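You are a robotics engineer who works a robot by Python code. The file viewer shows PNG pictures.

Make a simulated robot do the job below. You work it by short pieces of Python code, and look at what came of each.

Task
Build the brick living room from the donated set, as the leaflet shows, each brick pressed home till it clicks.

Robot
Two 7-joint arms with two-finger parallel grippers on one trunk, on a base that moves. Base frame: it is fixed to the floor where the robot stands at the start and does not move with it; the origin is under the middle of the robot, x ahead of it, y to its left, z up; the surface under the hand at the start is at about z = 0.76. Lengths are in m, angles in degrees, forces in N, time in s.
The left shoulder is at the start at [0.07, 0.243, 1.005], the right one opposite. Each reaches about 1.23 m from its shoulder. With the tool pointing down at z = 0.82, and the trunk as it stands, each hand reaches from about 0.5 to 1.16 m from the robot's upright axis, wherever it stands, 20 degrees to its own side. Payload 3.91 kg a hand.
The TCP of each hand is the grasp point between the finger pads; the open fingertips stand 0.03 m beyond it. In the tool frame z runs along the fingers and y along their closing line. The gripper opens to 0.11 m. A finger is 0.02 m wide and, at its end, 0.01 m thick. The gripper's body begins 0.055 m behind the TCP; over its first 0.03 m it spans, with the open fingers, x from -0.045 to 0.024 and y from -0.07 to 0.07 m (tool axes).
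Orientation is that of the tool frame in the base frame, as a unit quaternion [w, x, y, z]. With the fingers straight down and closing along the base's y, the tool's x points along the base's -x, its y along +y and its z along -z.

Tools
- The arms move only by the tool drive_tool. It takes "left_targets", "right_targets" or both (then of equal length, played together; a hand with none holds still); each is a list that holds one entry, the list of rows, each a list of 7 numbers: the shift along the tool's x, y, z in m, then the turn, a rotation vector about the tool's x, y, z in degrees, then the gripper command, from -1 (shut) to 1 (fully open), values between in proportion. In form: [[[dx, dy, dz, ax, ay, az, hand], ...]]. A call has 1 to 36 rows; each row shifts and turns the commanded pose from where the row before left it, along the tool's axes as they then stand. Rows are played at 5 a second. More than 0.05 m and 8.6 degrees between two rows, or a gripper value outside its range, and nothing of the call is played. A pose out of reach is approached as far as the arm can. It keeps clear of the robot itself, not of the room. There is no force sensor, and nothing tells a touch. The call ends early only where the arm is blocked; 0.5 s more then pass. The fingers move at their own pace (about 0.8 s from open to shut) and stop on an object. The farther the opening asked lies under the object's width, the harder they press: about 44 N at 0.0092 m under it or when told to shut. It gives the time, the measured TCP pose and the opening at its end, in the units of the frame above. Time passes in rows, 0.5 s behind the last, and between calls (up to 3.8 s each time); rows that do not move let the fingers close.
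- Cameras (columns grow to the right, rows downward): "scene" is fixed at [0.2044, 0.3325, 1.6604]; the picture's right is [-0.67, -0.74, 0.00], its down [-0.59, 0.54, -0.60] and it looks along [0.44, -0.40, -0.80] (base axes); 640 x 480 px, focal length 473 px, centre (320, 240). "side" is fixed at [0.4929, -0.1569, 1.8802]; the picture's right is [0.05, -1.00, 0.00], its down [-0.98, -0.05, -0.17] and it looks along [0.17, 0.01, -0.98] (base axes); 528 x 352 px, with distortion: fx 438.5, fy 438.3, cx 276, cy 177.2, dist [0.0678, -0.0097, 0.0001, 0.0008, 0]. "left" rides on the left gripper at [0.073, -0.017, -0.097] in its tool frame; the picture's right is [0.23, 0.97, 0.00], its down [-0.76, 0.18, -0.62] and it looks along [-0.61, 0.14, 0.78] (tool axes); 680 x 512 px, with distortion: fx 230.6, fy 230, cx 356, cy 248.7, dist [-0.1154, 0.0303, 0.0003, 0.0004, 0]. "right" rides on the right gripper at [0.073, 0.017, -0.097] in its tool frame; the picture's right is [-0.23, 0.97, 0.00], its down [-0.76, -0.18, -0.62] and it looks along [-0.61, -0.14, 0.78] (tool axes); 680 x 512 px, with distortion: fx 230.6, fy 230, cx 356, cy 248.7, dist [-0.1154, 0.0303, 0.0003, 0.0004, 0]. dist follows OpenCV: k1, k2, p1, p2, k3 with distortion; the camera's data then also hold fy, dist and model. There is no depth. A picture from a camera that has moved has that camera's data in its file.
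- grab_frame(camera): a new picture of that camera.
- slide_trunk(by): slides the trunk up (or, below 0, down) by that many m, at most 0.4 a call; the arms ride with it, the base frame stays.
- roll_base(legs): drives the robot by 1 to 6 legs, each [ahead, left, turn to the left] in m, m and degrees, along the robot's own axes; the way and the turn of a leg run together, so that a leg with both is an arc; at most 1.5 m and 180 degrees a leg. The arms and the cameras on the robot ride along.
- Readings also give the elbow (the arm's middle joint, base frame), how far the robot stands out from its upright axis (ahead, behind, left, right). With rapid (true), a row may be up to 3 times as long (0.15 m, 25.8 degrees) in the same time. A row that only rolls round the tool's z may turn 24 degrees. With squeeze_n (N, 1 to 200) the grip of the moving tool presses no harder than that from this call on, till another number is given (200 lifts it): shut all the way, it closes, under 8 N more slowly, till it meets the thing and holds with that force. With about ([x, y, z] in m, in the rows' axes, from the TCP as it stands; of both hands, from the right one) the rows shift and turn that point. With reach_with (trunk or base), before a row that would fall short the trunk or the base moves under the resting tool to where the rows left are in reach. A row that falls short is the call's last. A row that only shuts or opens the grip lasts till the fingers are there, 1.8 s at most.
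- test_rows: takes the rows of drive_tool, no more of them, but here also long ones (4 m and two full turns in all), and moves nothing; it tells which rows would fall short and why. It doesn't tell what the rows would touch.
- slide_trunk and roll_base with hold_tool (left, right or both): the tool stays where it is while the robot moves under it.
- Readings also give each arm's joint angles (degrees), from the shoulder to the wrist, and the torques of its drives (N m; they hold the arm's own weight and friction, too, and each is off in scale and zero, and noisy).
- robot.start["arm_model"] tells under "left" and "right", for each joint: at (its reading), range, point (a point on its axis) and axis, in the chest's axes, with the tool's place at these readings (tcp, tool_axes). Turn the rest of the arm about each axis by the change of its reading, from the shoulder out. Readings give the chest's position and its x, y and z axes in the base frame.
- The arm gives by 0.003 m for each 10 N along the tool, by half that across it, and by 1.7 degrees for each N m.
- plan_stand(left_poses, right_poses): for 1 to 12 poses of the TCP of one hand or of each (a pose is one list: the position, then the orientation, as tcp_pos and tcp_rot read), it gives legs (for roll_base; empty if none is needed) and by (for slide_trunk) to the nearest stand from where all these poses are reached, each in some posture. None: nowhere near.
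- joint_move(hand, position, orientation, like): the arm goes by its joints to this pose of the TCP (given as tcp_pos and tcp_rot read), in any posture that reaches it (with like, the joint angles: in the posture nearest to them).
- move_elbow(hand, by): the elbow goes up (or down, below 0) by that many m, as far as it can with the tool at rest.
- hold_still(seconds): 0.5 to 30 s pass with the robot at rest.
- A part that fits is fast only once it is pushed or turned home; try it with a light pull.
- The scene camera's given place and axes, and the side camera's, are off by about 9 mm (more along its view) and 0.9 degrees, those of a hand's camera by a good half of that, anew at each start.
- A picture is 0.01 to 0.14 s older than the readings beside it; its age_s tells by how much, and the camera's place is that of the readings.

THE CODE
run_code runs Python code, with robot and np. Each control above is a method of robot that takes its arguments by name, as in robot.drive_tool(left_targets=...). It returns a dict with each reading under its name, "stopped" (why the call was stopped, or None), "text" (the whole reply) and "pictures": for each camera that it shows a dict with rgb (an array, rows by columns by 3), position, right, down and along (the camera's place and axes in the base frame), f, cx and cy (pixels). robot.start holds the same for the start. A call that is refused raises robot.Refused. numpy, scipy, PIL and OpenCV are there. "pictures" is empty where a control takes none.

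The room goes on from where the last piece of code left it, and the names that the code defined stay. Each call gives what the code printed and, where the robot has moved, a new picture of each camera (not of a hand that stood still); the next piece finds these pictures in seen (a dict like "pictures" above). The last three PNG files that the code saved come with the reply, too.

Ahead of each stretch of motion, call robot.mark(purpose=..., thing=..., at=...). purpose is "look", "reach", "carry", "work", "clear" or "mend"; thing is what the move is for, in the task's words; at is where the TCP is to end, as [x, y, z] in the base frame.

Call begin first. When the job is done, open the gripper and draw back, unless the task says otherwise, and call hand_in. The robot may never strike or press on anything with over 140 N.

Request:
begin()

```text
The code runs in /workdir/runs/start0.
clock: 0.0
left_tcp_pos: [0.8241, 0.0828, 1.049]
left_tcp_rot: [-0.001, -0.001, 1.0, 0.001]
left_gripper_width: 0.1099
left_joint angles: [91.0, 27.6, -64.8, 88.7, 89.9, -115.4, 61.2]
left_joint torques: [58.0, 3.07, 15.66, -3.22, -0.14, 0.36, -0.02]
left_elbow: [0.5628, 0.4618, 1.0313]
right_tcp_pos: [0.6503, -0.5221, 1.097]
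right_tcp_rot: [-0.001, 0.0, 1.0, 0.0]
right_gripper_width: 0.1101
right_joint angles: [107.1, 72.8, -78.0, 104.8, -77.3, 115.5, -144.6]
right_joint torques: [28.39, -10.39, 17.03, -3.61, -0.02, 0.46, -0.63]
right_elbow: [0.2519, -0.7471, 1.0691]
trunk travel left (down, up): [-0.45, 0.49]
robot x, y, heading: [0.0024, -0.0008, -0.1]
stands out: [0.888, 0.27, 0.557, 0.836]
chest position: [0.0097, -0.0041, 1.004]
chest axes: [[1.0, 0.0, -0.0093], [0.0, 1.0, 0.0029], [0.0093, -0.0029, 1.0]]
at 0 s; pictures: scene, right, left, side
```

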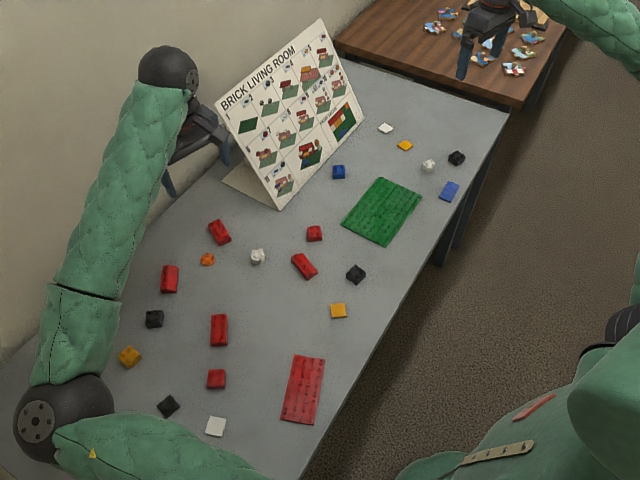

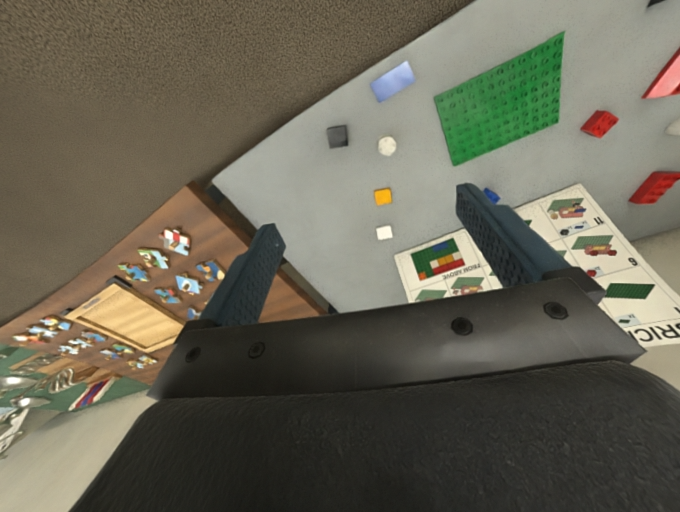

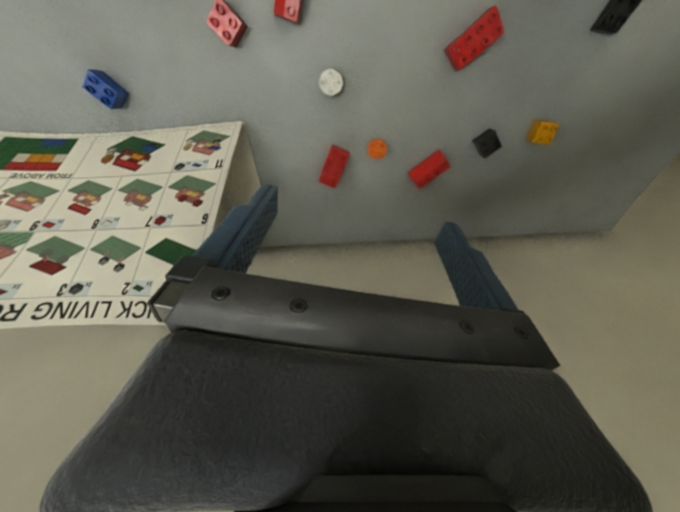

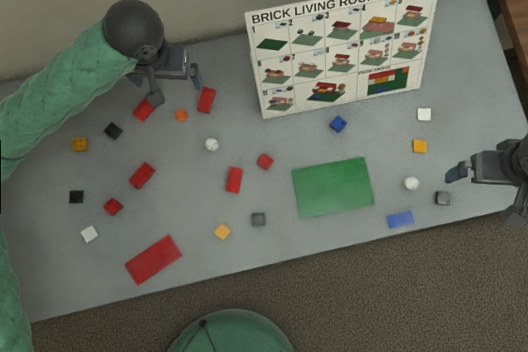

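```python
import numpy as np, cv2, os
from PIL import Image
print(robot.start.keys())
P0=robot.start['pictures']
for k,v in P0.items():
    print(k,{a:(b if a!='rgb' else b.shape) for a,b in v.items()})
    Image.fromarray(v['rgb']).save(f'start_{k}.png')
print(robot.start['arm_model'])
def crop(img,x0,y0,x1,y1,s,name,rot=0):
    c=img[y0:y1,x0:x1]
    c=cv2.resize(c,None,fx=s,fy=s,interpolation=cv2.INTER_CUBIC)
    if rot: c=np.rot90(c,rot).copy()
    Image.fromarray(c).save(name)
crop(P0['scene']['rgb'],205,10,375,220,6,'a.png')
crop(P0['side']['rgb'],235,0,445,125,6,'b.png')
crop(P0['left']['rgb'],0,110,260,340,5,'c.png',2)
print(os.getcwd())
```

```text
dict_keys(['stopped', 'text', 'clock', 'left_tcp_pos', 'left_tcp_rot', 'left_gripper_width', 'left_joint angles', 'left_joint torques', 'left_elbow', 'right_tcp_pos', 'right_tcp_rot', 'right_gripper_width', 'right_joint angles', 'right_joint torques', 'right_elbow', 'trunk travel left (down, up)', 'robot x, y, heading', 'stands out', 'chest position', 'chest axes', 'pictures', 'arm_model'])
scene {'position': array([0.2044, 0.3325, 1.6604]), 'right': array([-0.673 , -0.7397,  0.    ]), 'down': array([-0.5937,  0.5402, -0.5964]), 'along': array([ 0.4411, -0.4014, -0.8027]), 'f': 473.3, 'cx': 320.0, 'cy': 240.0, 'age_s': 0.035, 'rgb': (480, 640, 3)}
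right {'position': array([ 0.576 , -0.505 ,  1.1934]), 'right': array([ 2.260e-01,  9.742e-01, -1.000e-04]), 'down': array([ 0.7628, -0.1769,  0.6221]), 'along': array([ 0.6059, -0.1407, -0.7829]), 'f': 230.6, 'cx': 356.0, 'cy': 248.7, 'fy': 230.0, 'dist': array([-0.1154,  0.0303,  0.0003,  0.0004,  0.    ]), 'model': 'radial', 'age_s': 0.024, 'rgb': (512, 680, 3)}
left {'position': array([0.7512, 0.0669, 1.1439]), 'right': array([-0.2268,  0.9739,  0.    ]), 'down': array([0.762 , 0.1775, 0.6227]), 'along': array([ 0.6065,  0.1412, -0.7825]), 'f': 230.6, 'cx': 356.0, 'cy': 248.7, 'fy': 230.0, 'dist': array([-0.1154,  0.0303,  0.0003,  0.0004,  0.    ]), 'model': 'radial', 'age_s': 0.024, 'rgb': (512, 680, 3)}
side {'position': array([ 0.4929, -0.1569,  1.8802]), 'right': array([ 0.0462, -0.9989,  0.    ]), 'down': array([-0.9839, -0.0455, -0.1728]), 'along': array([ 0.1726,  0.008 , -0.985 ]), 'f': 438.5, 'cx': 276.0, 'cy': 177.2, 'fy': 438.3, 'dist': array([ 0.0678, -0.0097,  0.0001,  0.0008,  0.    ]), 'model': 'radial', 'age_s': 0.046, 'rgb': (352, 528, 3)}
{'left': {'at': [91.01, 27.62, -64.79, 88.68, 89.93, -115.38, 61.16], 'range': [[-66.0, 170.0], [-23.0, 147.0], [-147.0, 147.0], [2.0, 144.0], [-164.0, 164.0], [-115.0, 115.0], [-172.0, 172.0]], 'point': [[0.0606, 0.1588, 0.0009], [0.0606, 0.2454, 0.0006], [0.2043, 0.3206, 0.0043], [0.5547, 0.4665, 0.0292], [0.6556, 0.3582, 0.0999], [0.801, 0.0902, 0.2492], [0.802, 0.09, 0.1942]], 'axis': [[0.0, -1.0, 0.0029], [-0.0271, 0.0029, 0.9996], [-0.8857, -0.4637, -0.0226], [0.2219, -0.3799, -0.898], [-0.4282, 0.7895, -0.4398], [-0.8758, -0.4825, -0.0135], [-0.0178, 0.0044, 0.9998]], 'slides': [False, False, False, False, False, False, False], 'tcp': [0.8044, 0.0894, 0.0592], 'tool_axes': [[-0.9998, -0.0002, -0.0178], [-0.0001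, 1.0, -0.0044], [0.0178, -0.0044, -0.9998]]}, 'right': {'at': [107.07, 72.78, -77.98, 104.8, -77.28, 115.49, -144.6], 'range': [[-66.0, 170.0], [-23.0, 147.0], [-147.0, 147.0], [2.0, 144.0], [-164.0, 164.0], [-115.0, 115.0], [-172.0, 172.0]], 'point': [[0.0606, -0.153, 0.0018], [0.0606, -0.2396, 0.002], [0.1064, -0.3945, 0.017], [0.2439, -0.7452, 0.0698], [0.3782, -0.6928, 0.148], [0.6253, -0.5145, 0.2976], [0.6262, -0.5148, 0.2426]], 'axis': [[0.0, -1.0, 0.0029], [0.3025, -0.0028, -0.9531], [0.2822, -0.9549, 0.0923], [-0.4854, -0.0591, 0.8723], [0.7279, 0.5253, 0.4407], [-0.5793, 0.815, -0.0146], [0.0178, -0.0053, -0.9998]], 'slides': [False, False, False, False, False, False, False], 'tcp': [0.6287, -0.5155, 0.1077], 'tool_axes': [[-0.9998, -0.0001, -0.0178], [0.0, 1.0, -0.0053], [0.0178, -0.0053, -0.9998]]}}
/workdir/runs/start0
at 0 s; pictures: a.png, b.png, c.png
```

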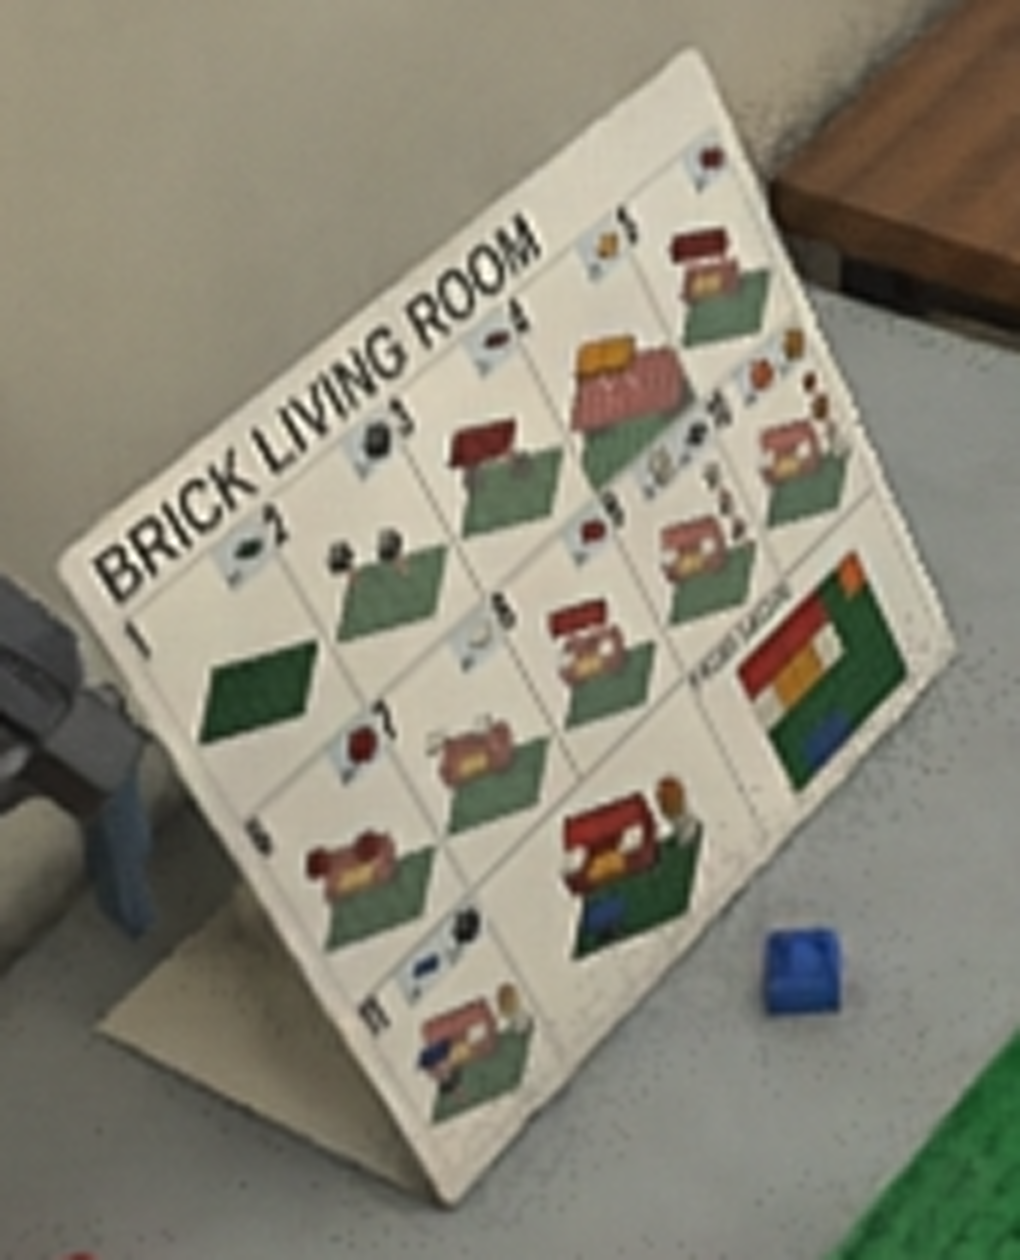

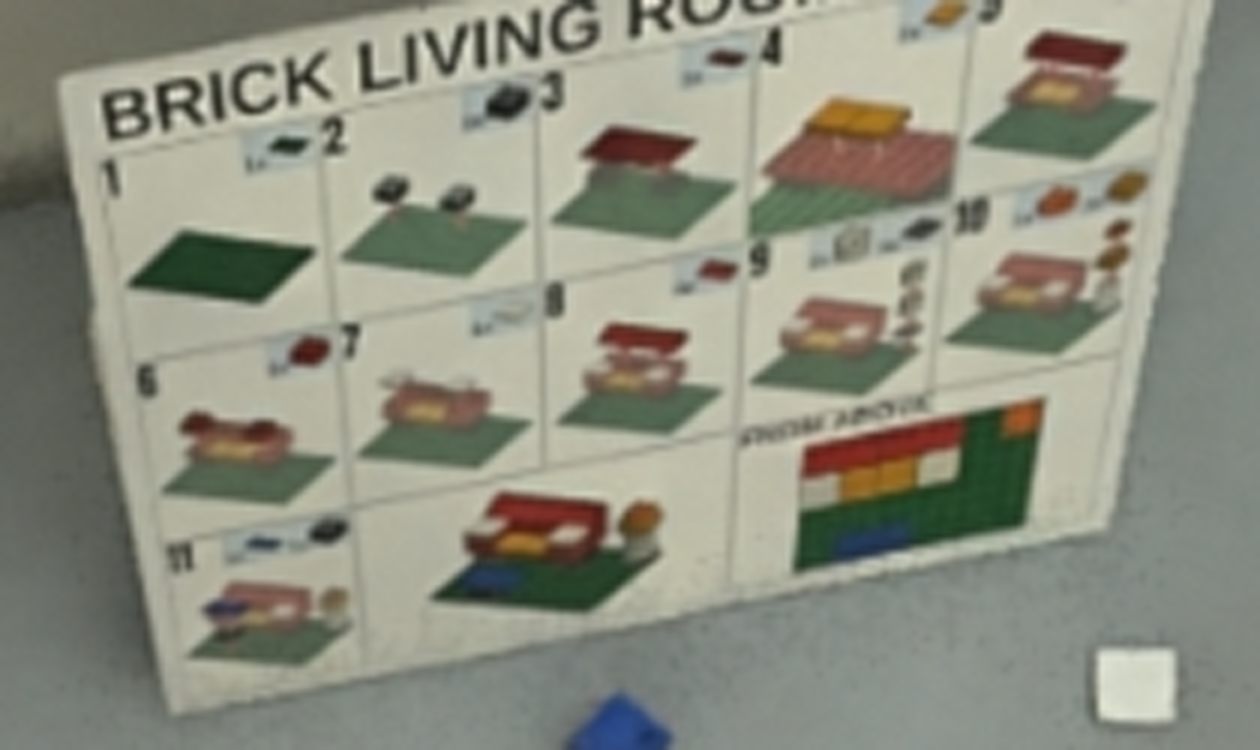

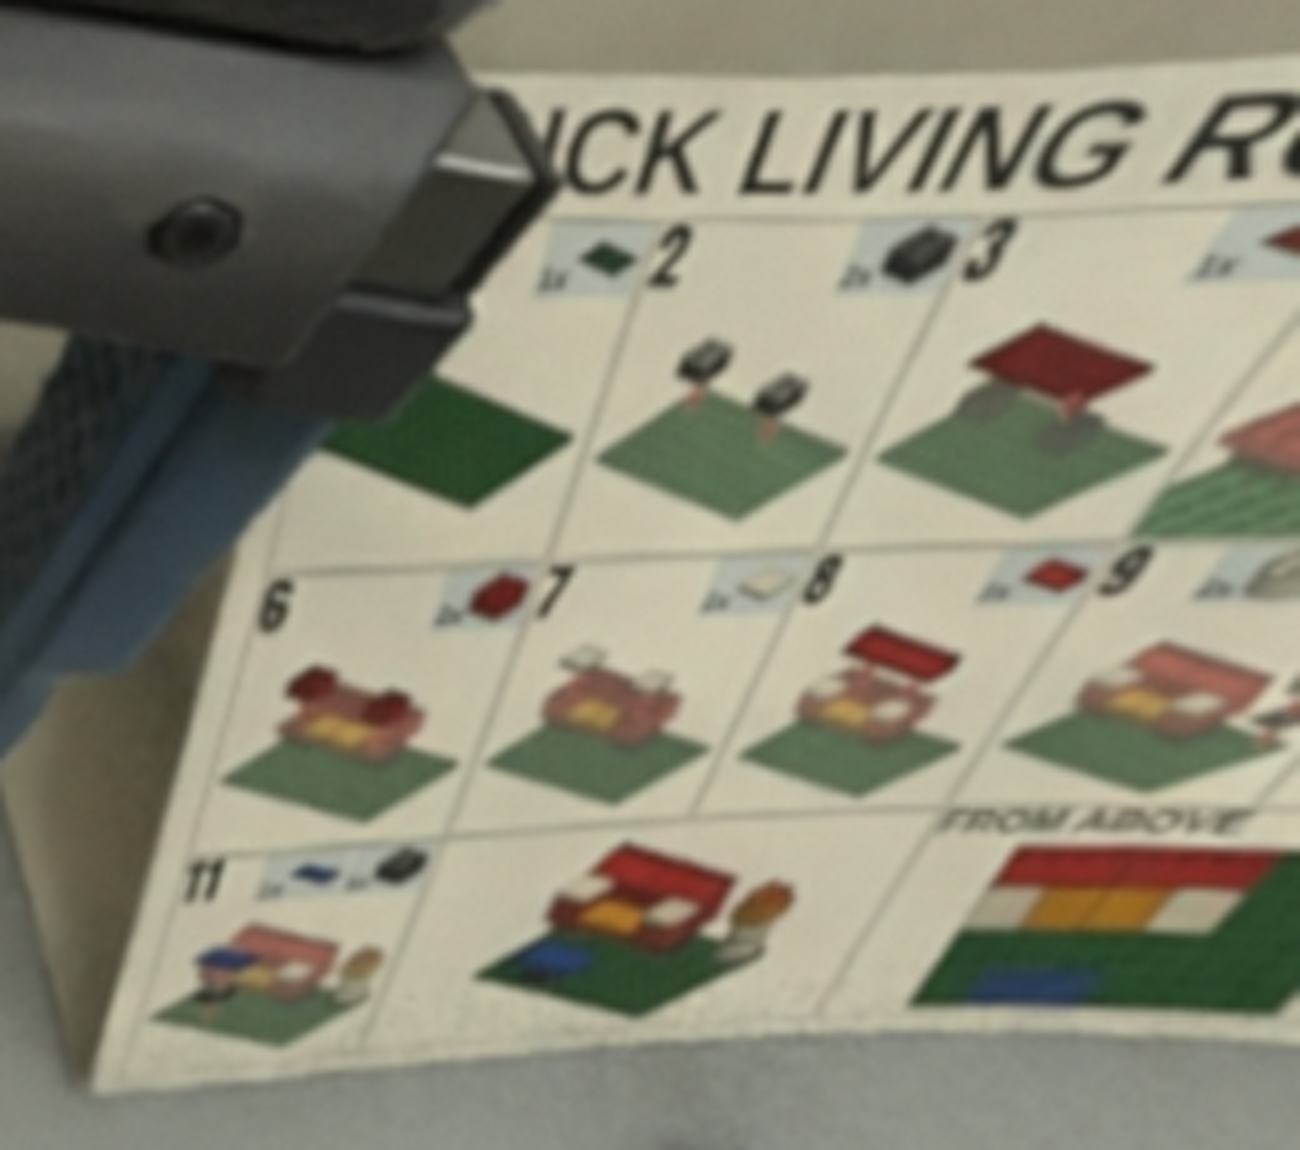

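```python
crop(P0['scene']['rgb'],100,200,380,460,5,'a.png')
crop(P0['scene']['rgb'],300,100,500,270,7,'b.png')
crop(P0['side']['rgb'],50,70,480,300,3.6,'c.png')
```

```text
at 0 s; pictures: a.png, b.png, c.png
```

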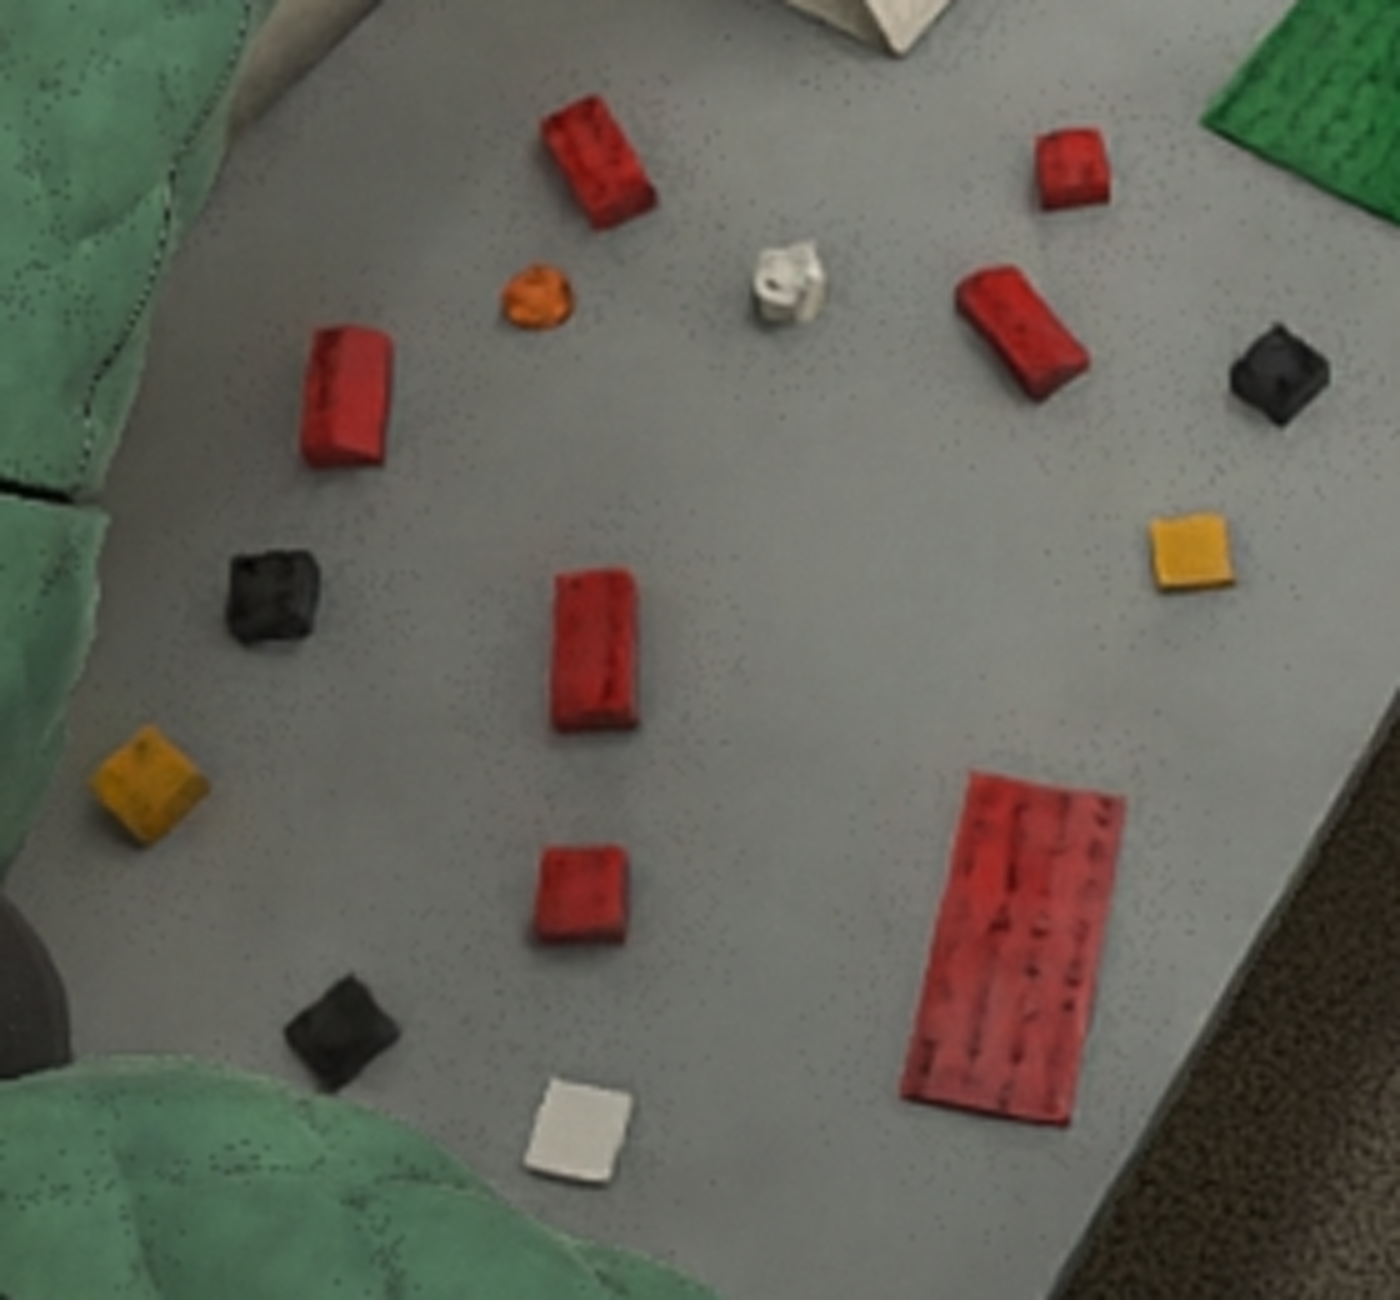

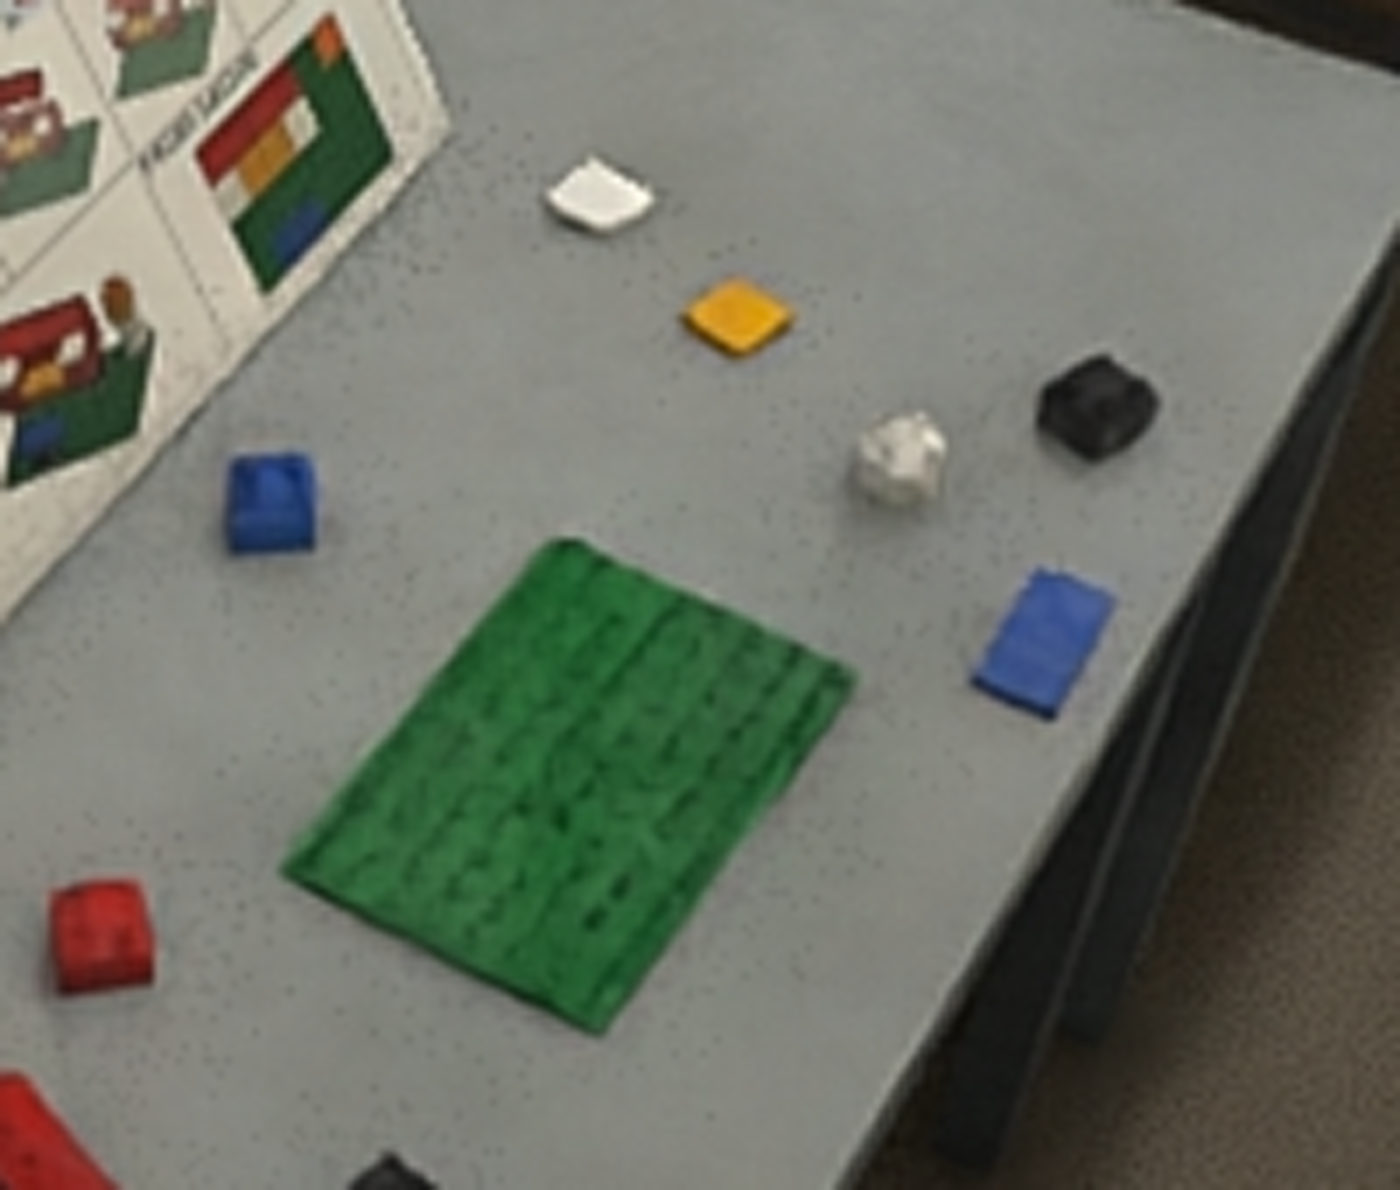

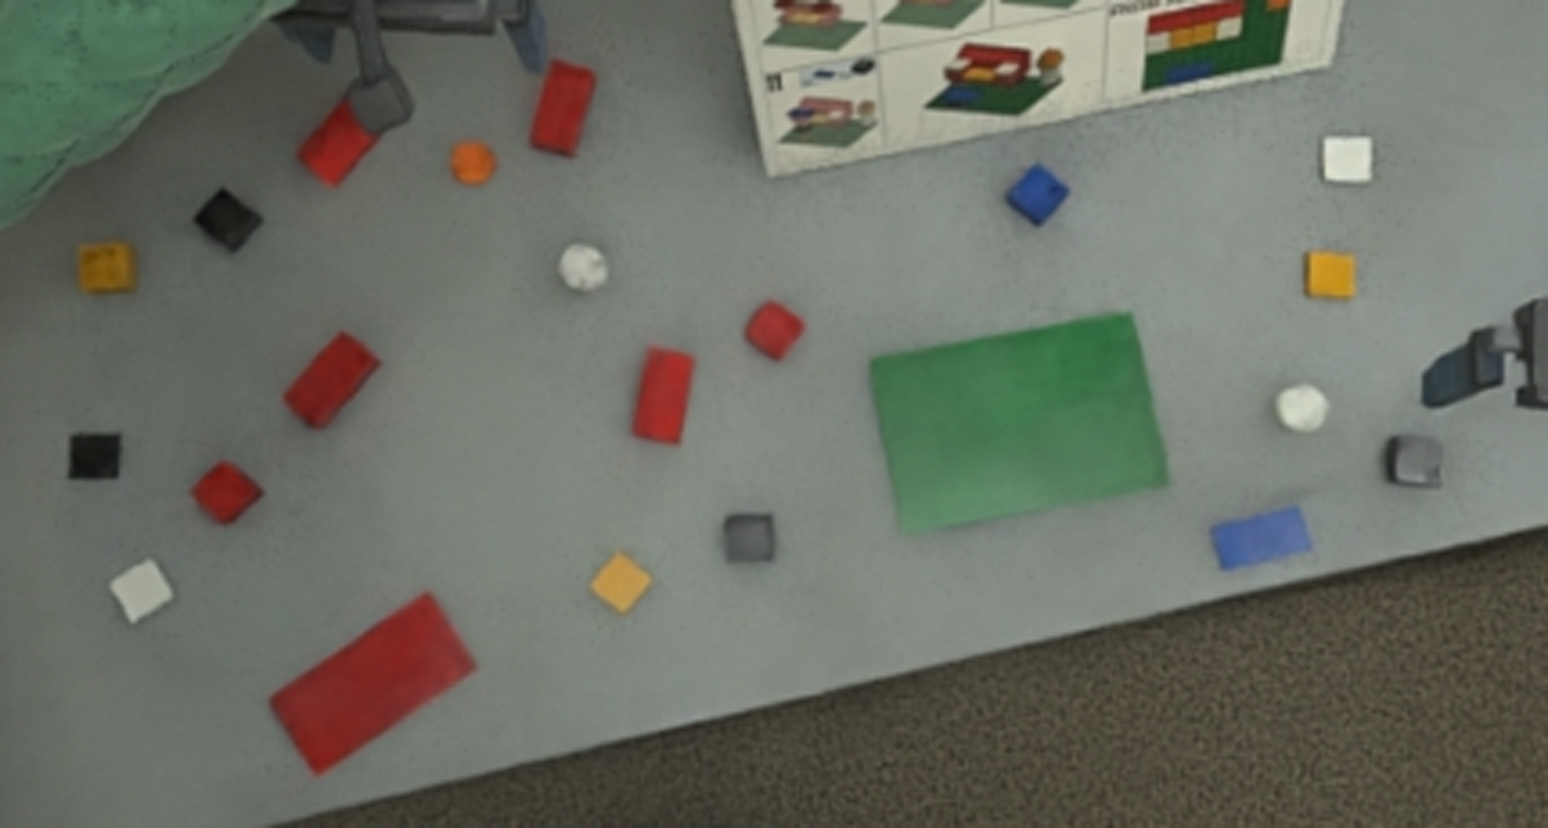

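```python
crop(P0['left']['rgb'],60,0,360,200,5,'a.png',2)
crop(P0['left']['rgb'],360,0,660,200,5,'b.png',2)
crop(P0['right']['rgb'],310,0,680,350,4,'c.png',2)
```

```text
at 0 s; pictures: a.png, b.png, c.png
```

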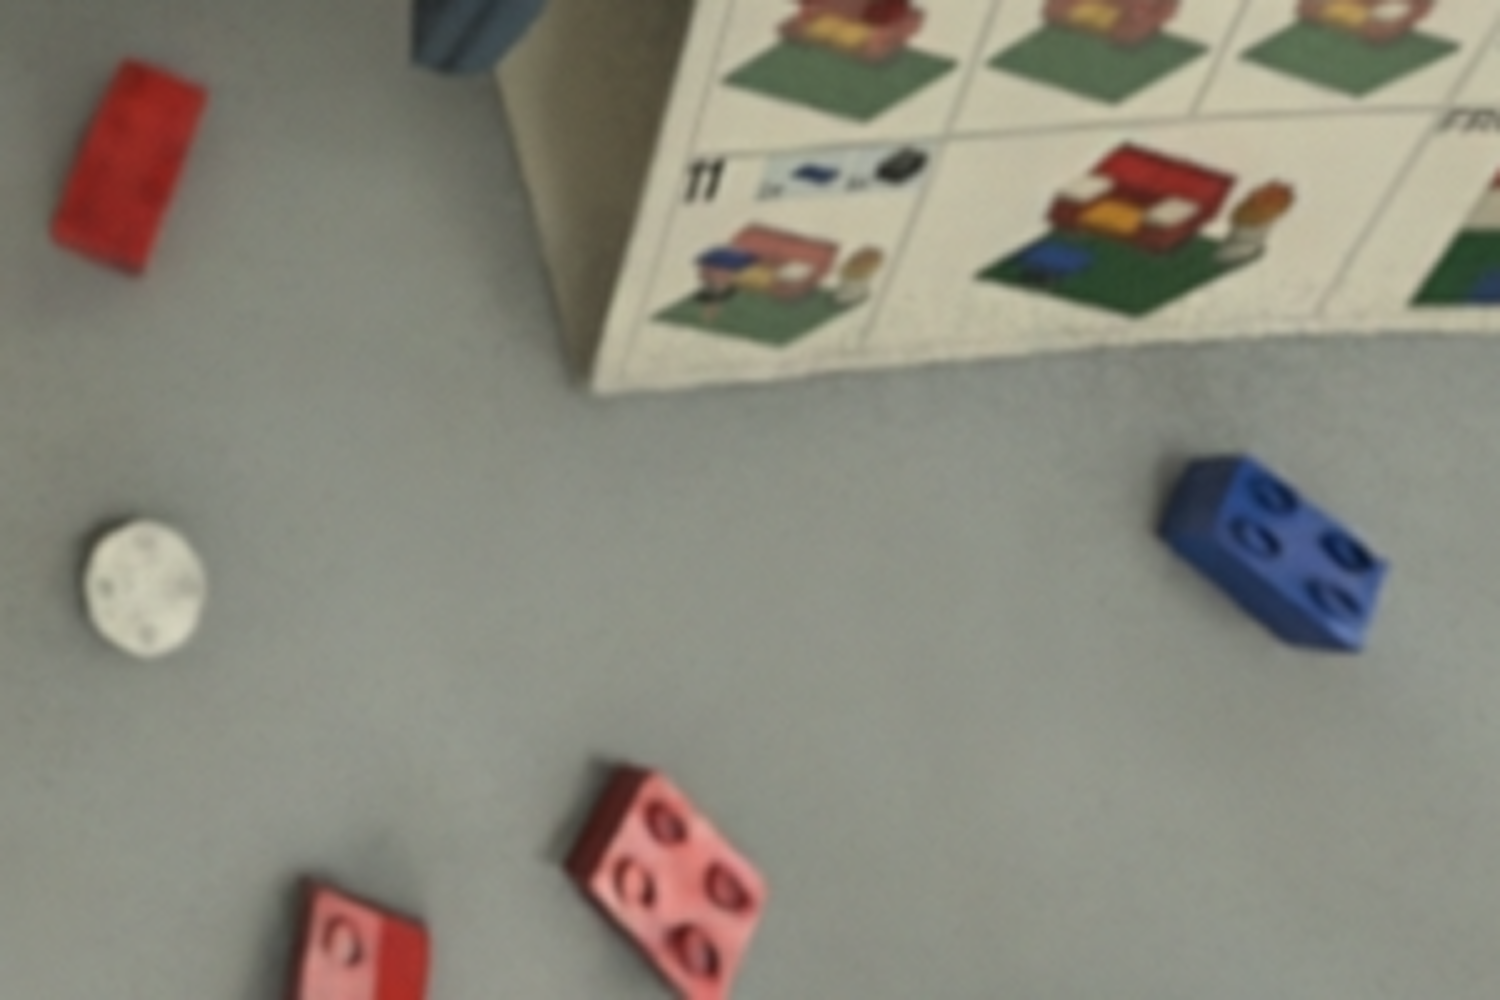

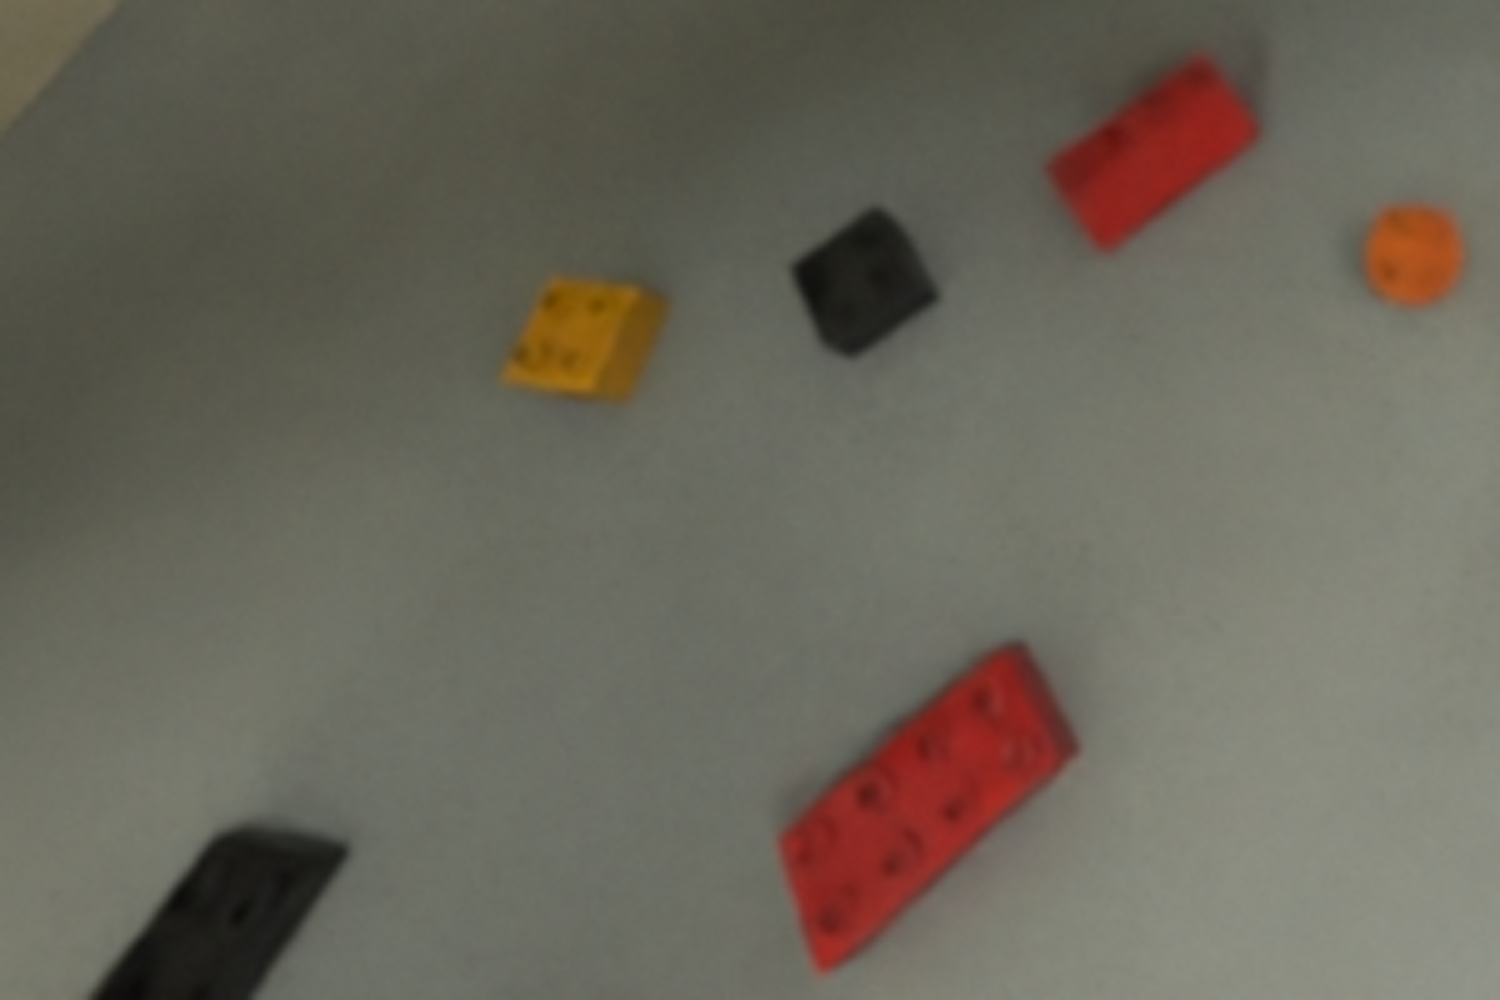

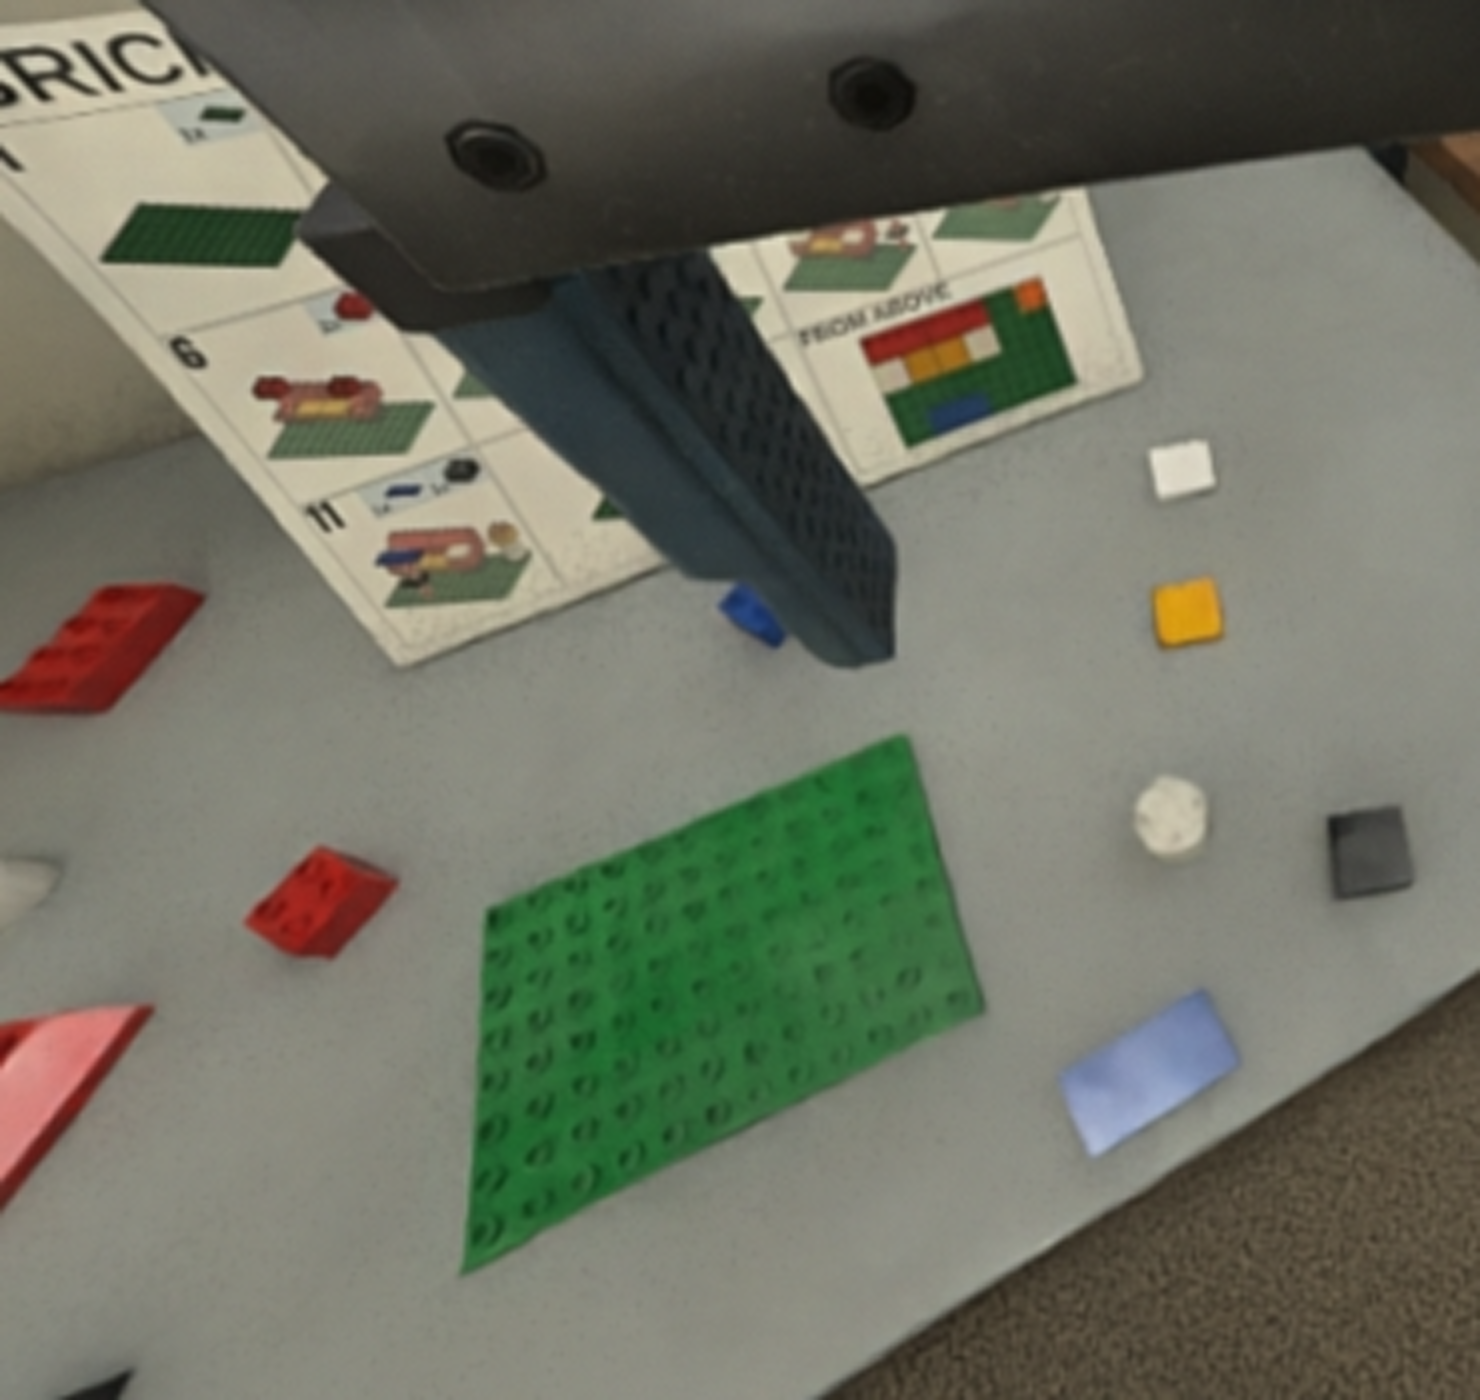

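```python
import time
lib = r'''
import numpy as np, cv2, pickle
from PIL import Image
from scipy.spatial.transform import Rotation as Rot
from scipy.optimize import least_squares
from scipy import ndimage as ndi
def q2R(q): return Rot.from_quat([q[1],q[2],q[3],q[0]]).as_matrix()
def R2q(R):
    q=Rot.from_matrix(R).as_quat(); return [q[3],q[0],q[1],q[2]]
def Rz(d): return Rot.from_euler('z',d,degrees=True).as_matrix()
def orth(M):
    u,s,vt=np.linalg.svd(M); return u@vt
class Cam:
    def __init__(s,p,R=None,t=None):
        s.p=p; s.rgb=p['rgb']
        s.R=orth(np.array([p['right'],p['down'],p['along']]).T) if R is None else R
        s.t=np.array(p['position'],float) if t is None else t
        s.fx=p['f']; s.fy=p.get('fy',p['f']); s.cx=p['cx']; s.cy=p['cy']
        s.d=np.array(p.get('dist',np.zeros(5)),float)
    def dist(s,x,y):
        k1,k2,p1,p2,k3=s.d; r2=x*x+y*y; g=1+k1*r2+k2*r2**2+k3*r2**3
        return x*g+2*p1*x*y+p2*(r2+2*x*x), y*g+p1*(r2+2*y*y)+2*p2*x*y
    def proj(s,X):
        X=np.asarray(X,float); c=(X-s.t)@s.R
        z=np.maximum(c[...,2],1e-3)
        x,y=s.dist(c[...,0]/z,c[...,1]/z)
        return np.stack([x*s.fx+s.cx,y*s.fy+s.cy],-1)
    def ray(s,uv):
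        uv=np.asarray(uv,float); xd=(uv[...,0]-s.cx)/s.fx; yd=(uv[...,1]-s.cy)/s.fy
        x=xd.copy(); y=yd.copy()
        for i in range(60):
            a,b=s.dist(x,y); x=x+0.7*(xd-a); y=y+0.7*(yd-b)
        d=np.stack([x,y,np.ones_like(x)],-1)@s.R.T
        return d/np.linalg.norm(d,axis=-1,keepdims=True)
    def onz(s,uv,z):
        d=s.ray(uv); k=(z-s.t[2])/d[...,2]
        return s.t+d*np.asarray(k)[...,None]
    def plane(s,o,ex,ey,w,h,res,img=None):
        a,b=np.meshgrid((np.arange(int(round(w/res)))+.5)*res,(np.arange(int(round(h/res)))+.5)*res)
        X=np.asarray(o)+a[...,None]*np.asarray(ex)+b[...,None]*np.asarray(ey)
        uv=s.proj(X).astype(np.float32)
        return cv2.remap(s.rgb if img is None else img,uv[...,0],uv[...,1],cv2.INTER_CUBIC)
def crop(img,x0,y0,x1,y1,s,name=None,rot=0):
    c=cv2.resize(img[y0:y1,x0:x1],None,fx=s,fy=s,interpolation=cv2.INTER_CUBIC)
    if rot: c=np.rot90(c,rot).copy()
    if name: Image.fromarray(c).save(name)
    return c
def save(img,name): Image.fromarray(np.ascontiguousarray(img)).save(name)
'''
open('lib.py','w').write(lib); exec(lib)
C={k:Cam(v) for k,v in P0.items()}
for k,n in (('side','a'),('scene','b')):
    im=C[k].plane([1.0,0.5,0.77],[0,-1,0],[-1,0,0],1.25,0.65,0.0008)
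    for y in np.arange(0.5,-0.76,-0.1):
        u=int((0.5-y)/0.0008); cv2.line(im,(u,0),(u,12),(255,255,0),1); cv2.putText(im,'%.1f'%y,(u+2,24),0,0.5,(255,255,0),1)
    for x in np.arange(1.0,0.34,-0.1):
        v=int((1.0-x)/0.0008); cv2.line(im,(0,v),(12,v),(255,255,0),1); cv2.putText(im,'%.1f'%x,(14,v+5),0,0.5,(255,255,0),1)
    save(im,n+'.png')
```

```text
at 0 s; pictures: a.png, b.png
```

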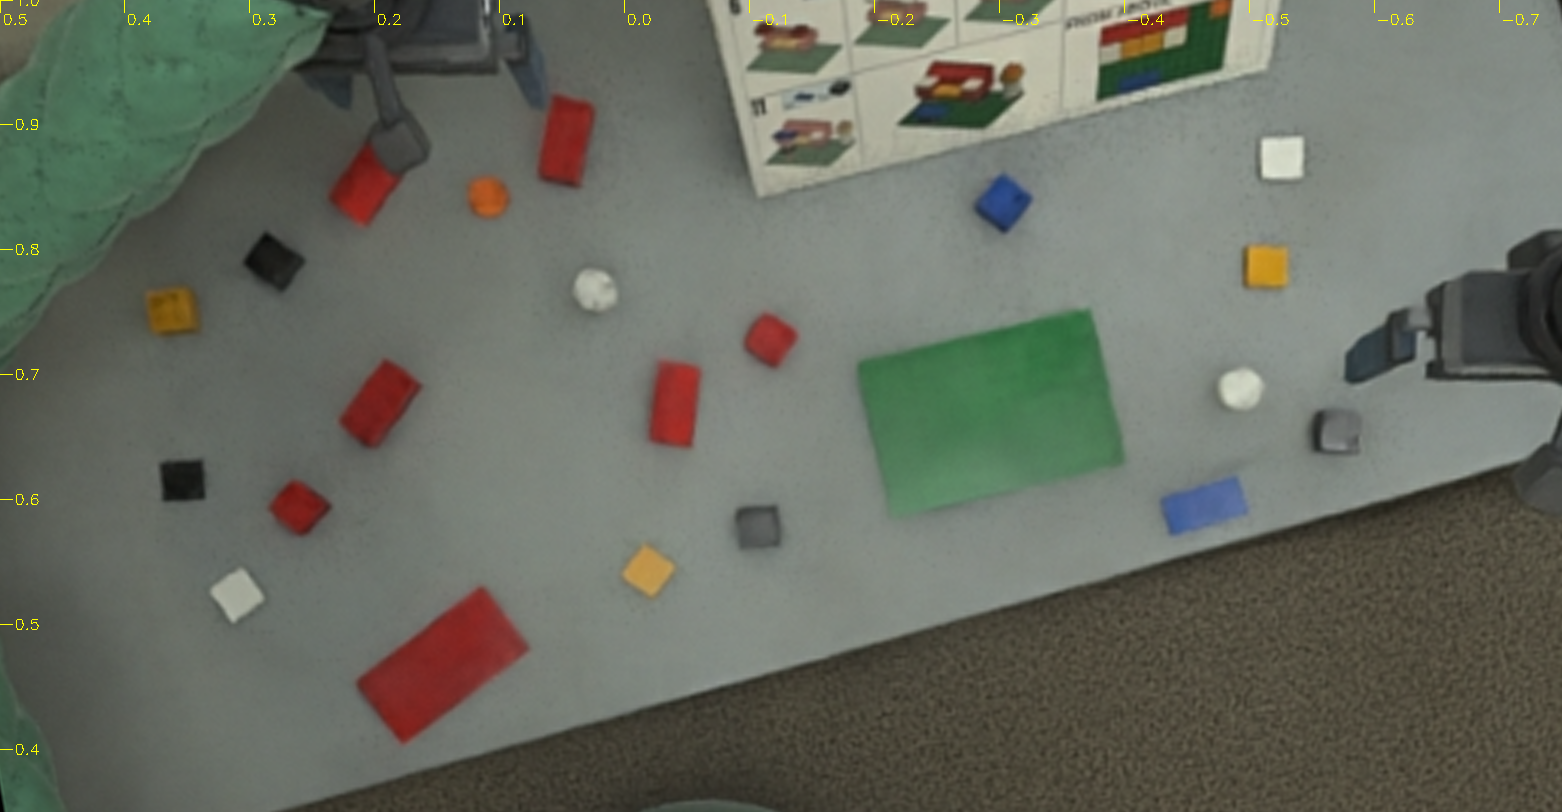

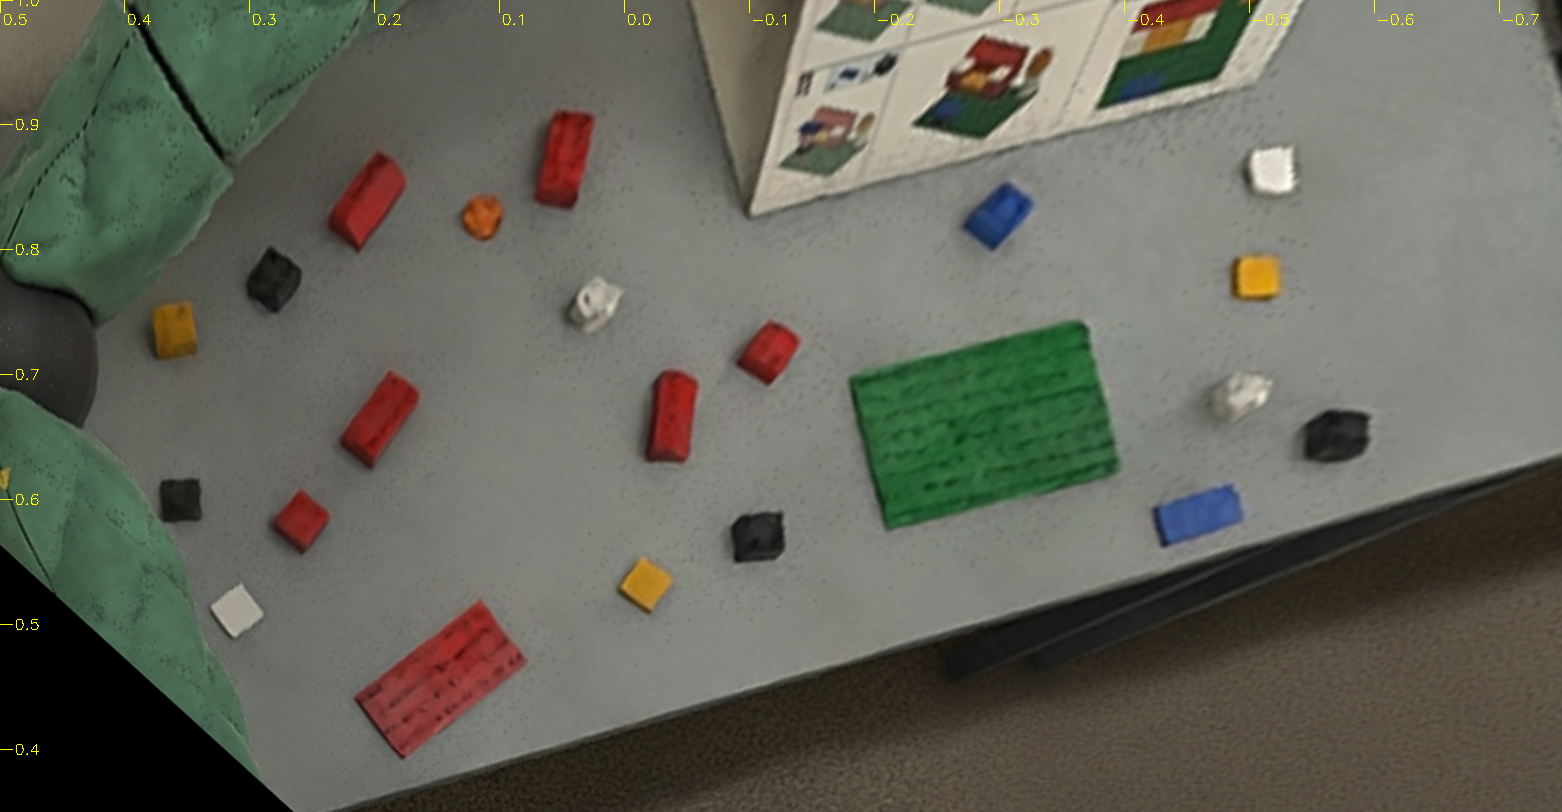

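```python
def tri(obs):
    A=np.zeros((3,3)); b=np.zeros(3)
    for c,uv in obs:
        d=c.ray(np.array(uv,float)); M=np.eye(3)-np.outer(d,d); A+=M; b+=M@c.t
    return np.linalg.solve(A,b)
BL=tri([(C['scene'],(279.5,210.5)),(C['side'],(263,118.7)),(C['left'],(241,121)),(C['right'],(580,183))])
BR=tri([(C['scene'],(364,118)),(C['side'],(419.5,87.5)),(C['right'],(394,254.5))])
TL=tri([(C['scene'],(214.3,103)),(C['side'],(244.5,12.5))])
print(BL,BR,TL,np.linalg.norm(BR-BL),np.linalg.norm(TL-BL))
ex=(BR-BL); W=np.linalg.norm(ex); ex/=W; ey=BL-TL; ey-=ex*(ey@ex); H=np.linalg.norm(ey); ey/=H
LF=dict(o=BL-ey*H,ex=ex,ey=ey,W=W,H=H)
for k,n in (('left','a'),('scene','b'),('side','c')):
    save(C[k].plane(LF['o']-0.01*ex-0.01*ey,ex,ey,W+0.02,H+0.02,0.0003),n+'.png')
print(np.cross(ey,ex))
```

```text
[ 0.83744715 -0.09798502  0.76928702] [ 0.93675433 -0.50343274  0.77574976] [ 0.99299657 -0.06911186  1.01374646] 0.4174823719769281 0.291186707231218
[-0.81764574 -0.19161406  0.54289916]
at 0 s; pictures: a.png, b.png, c.png
```

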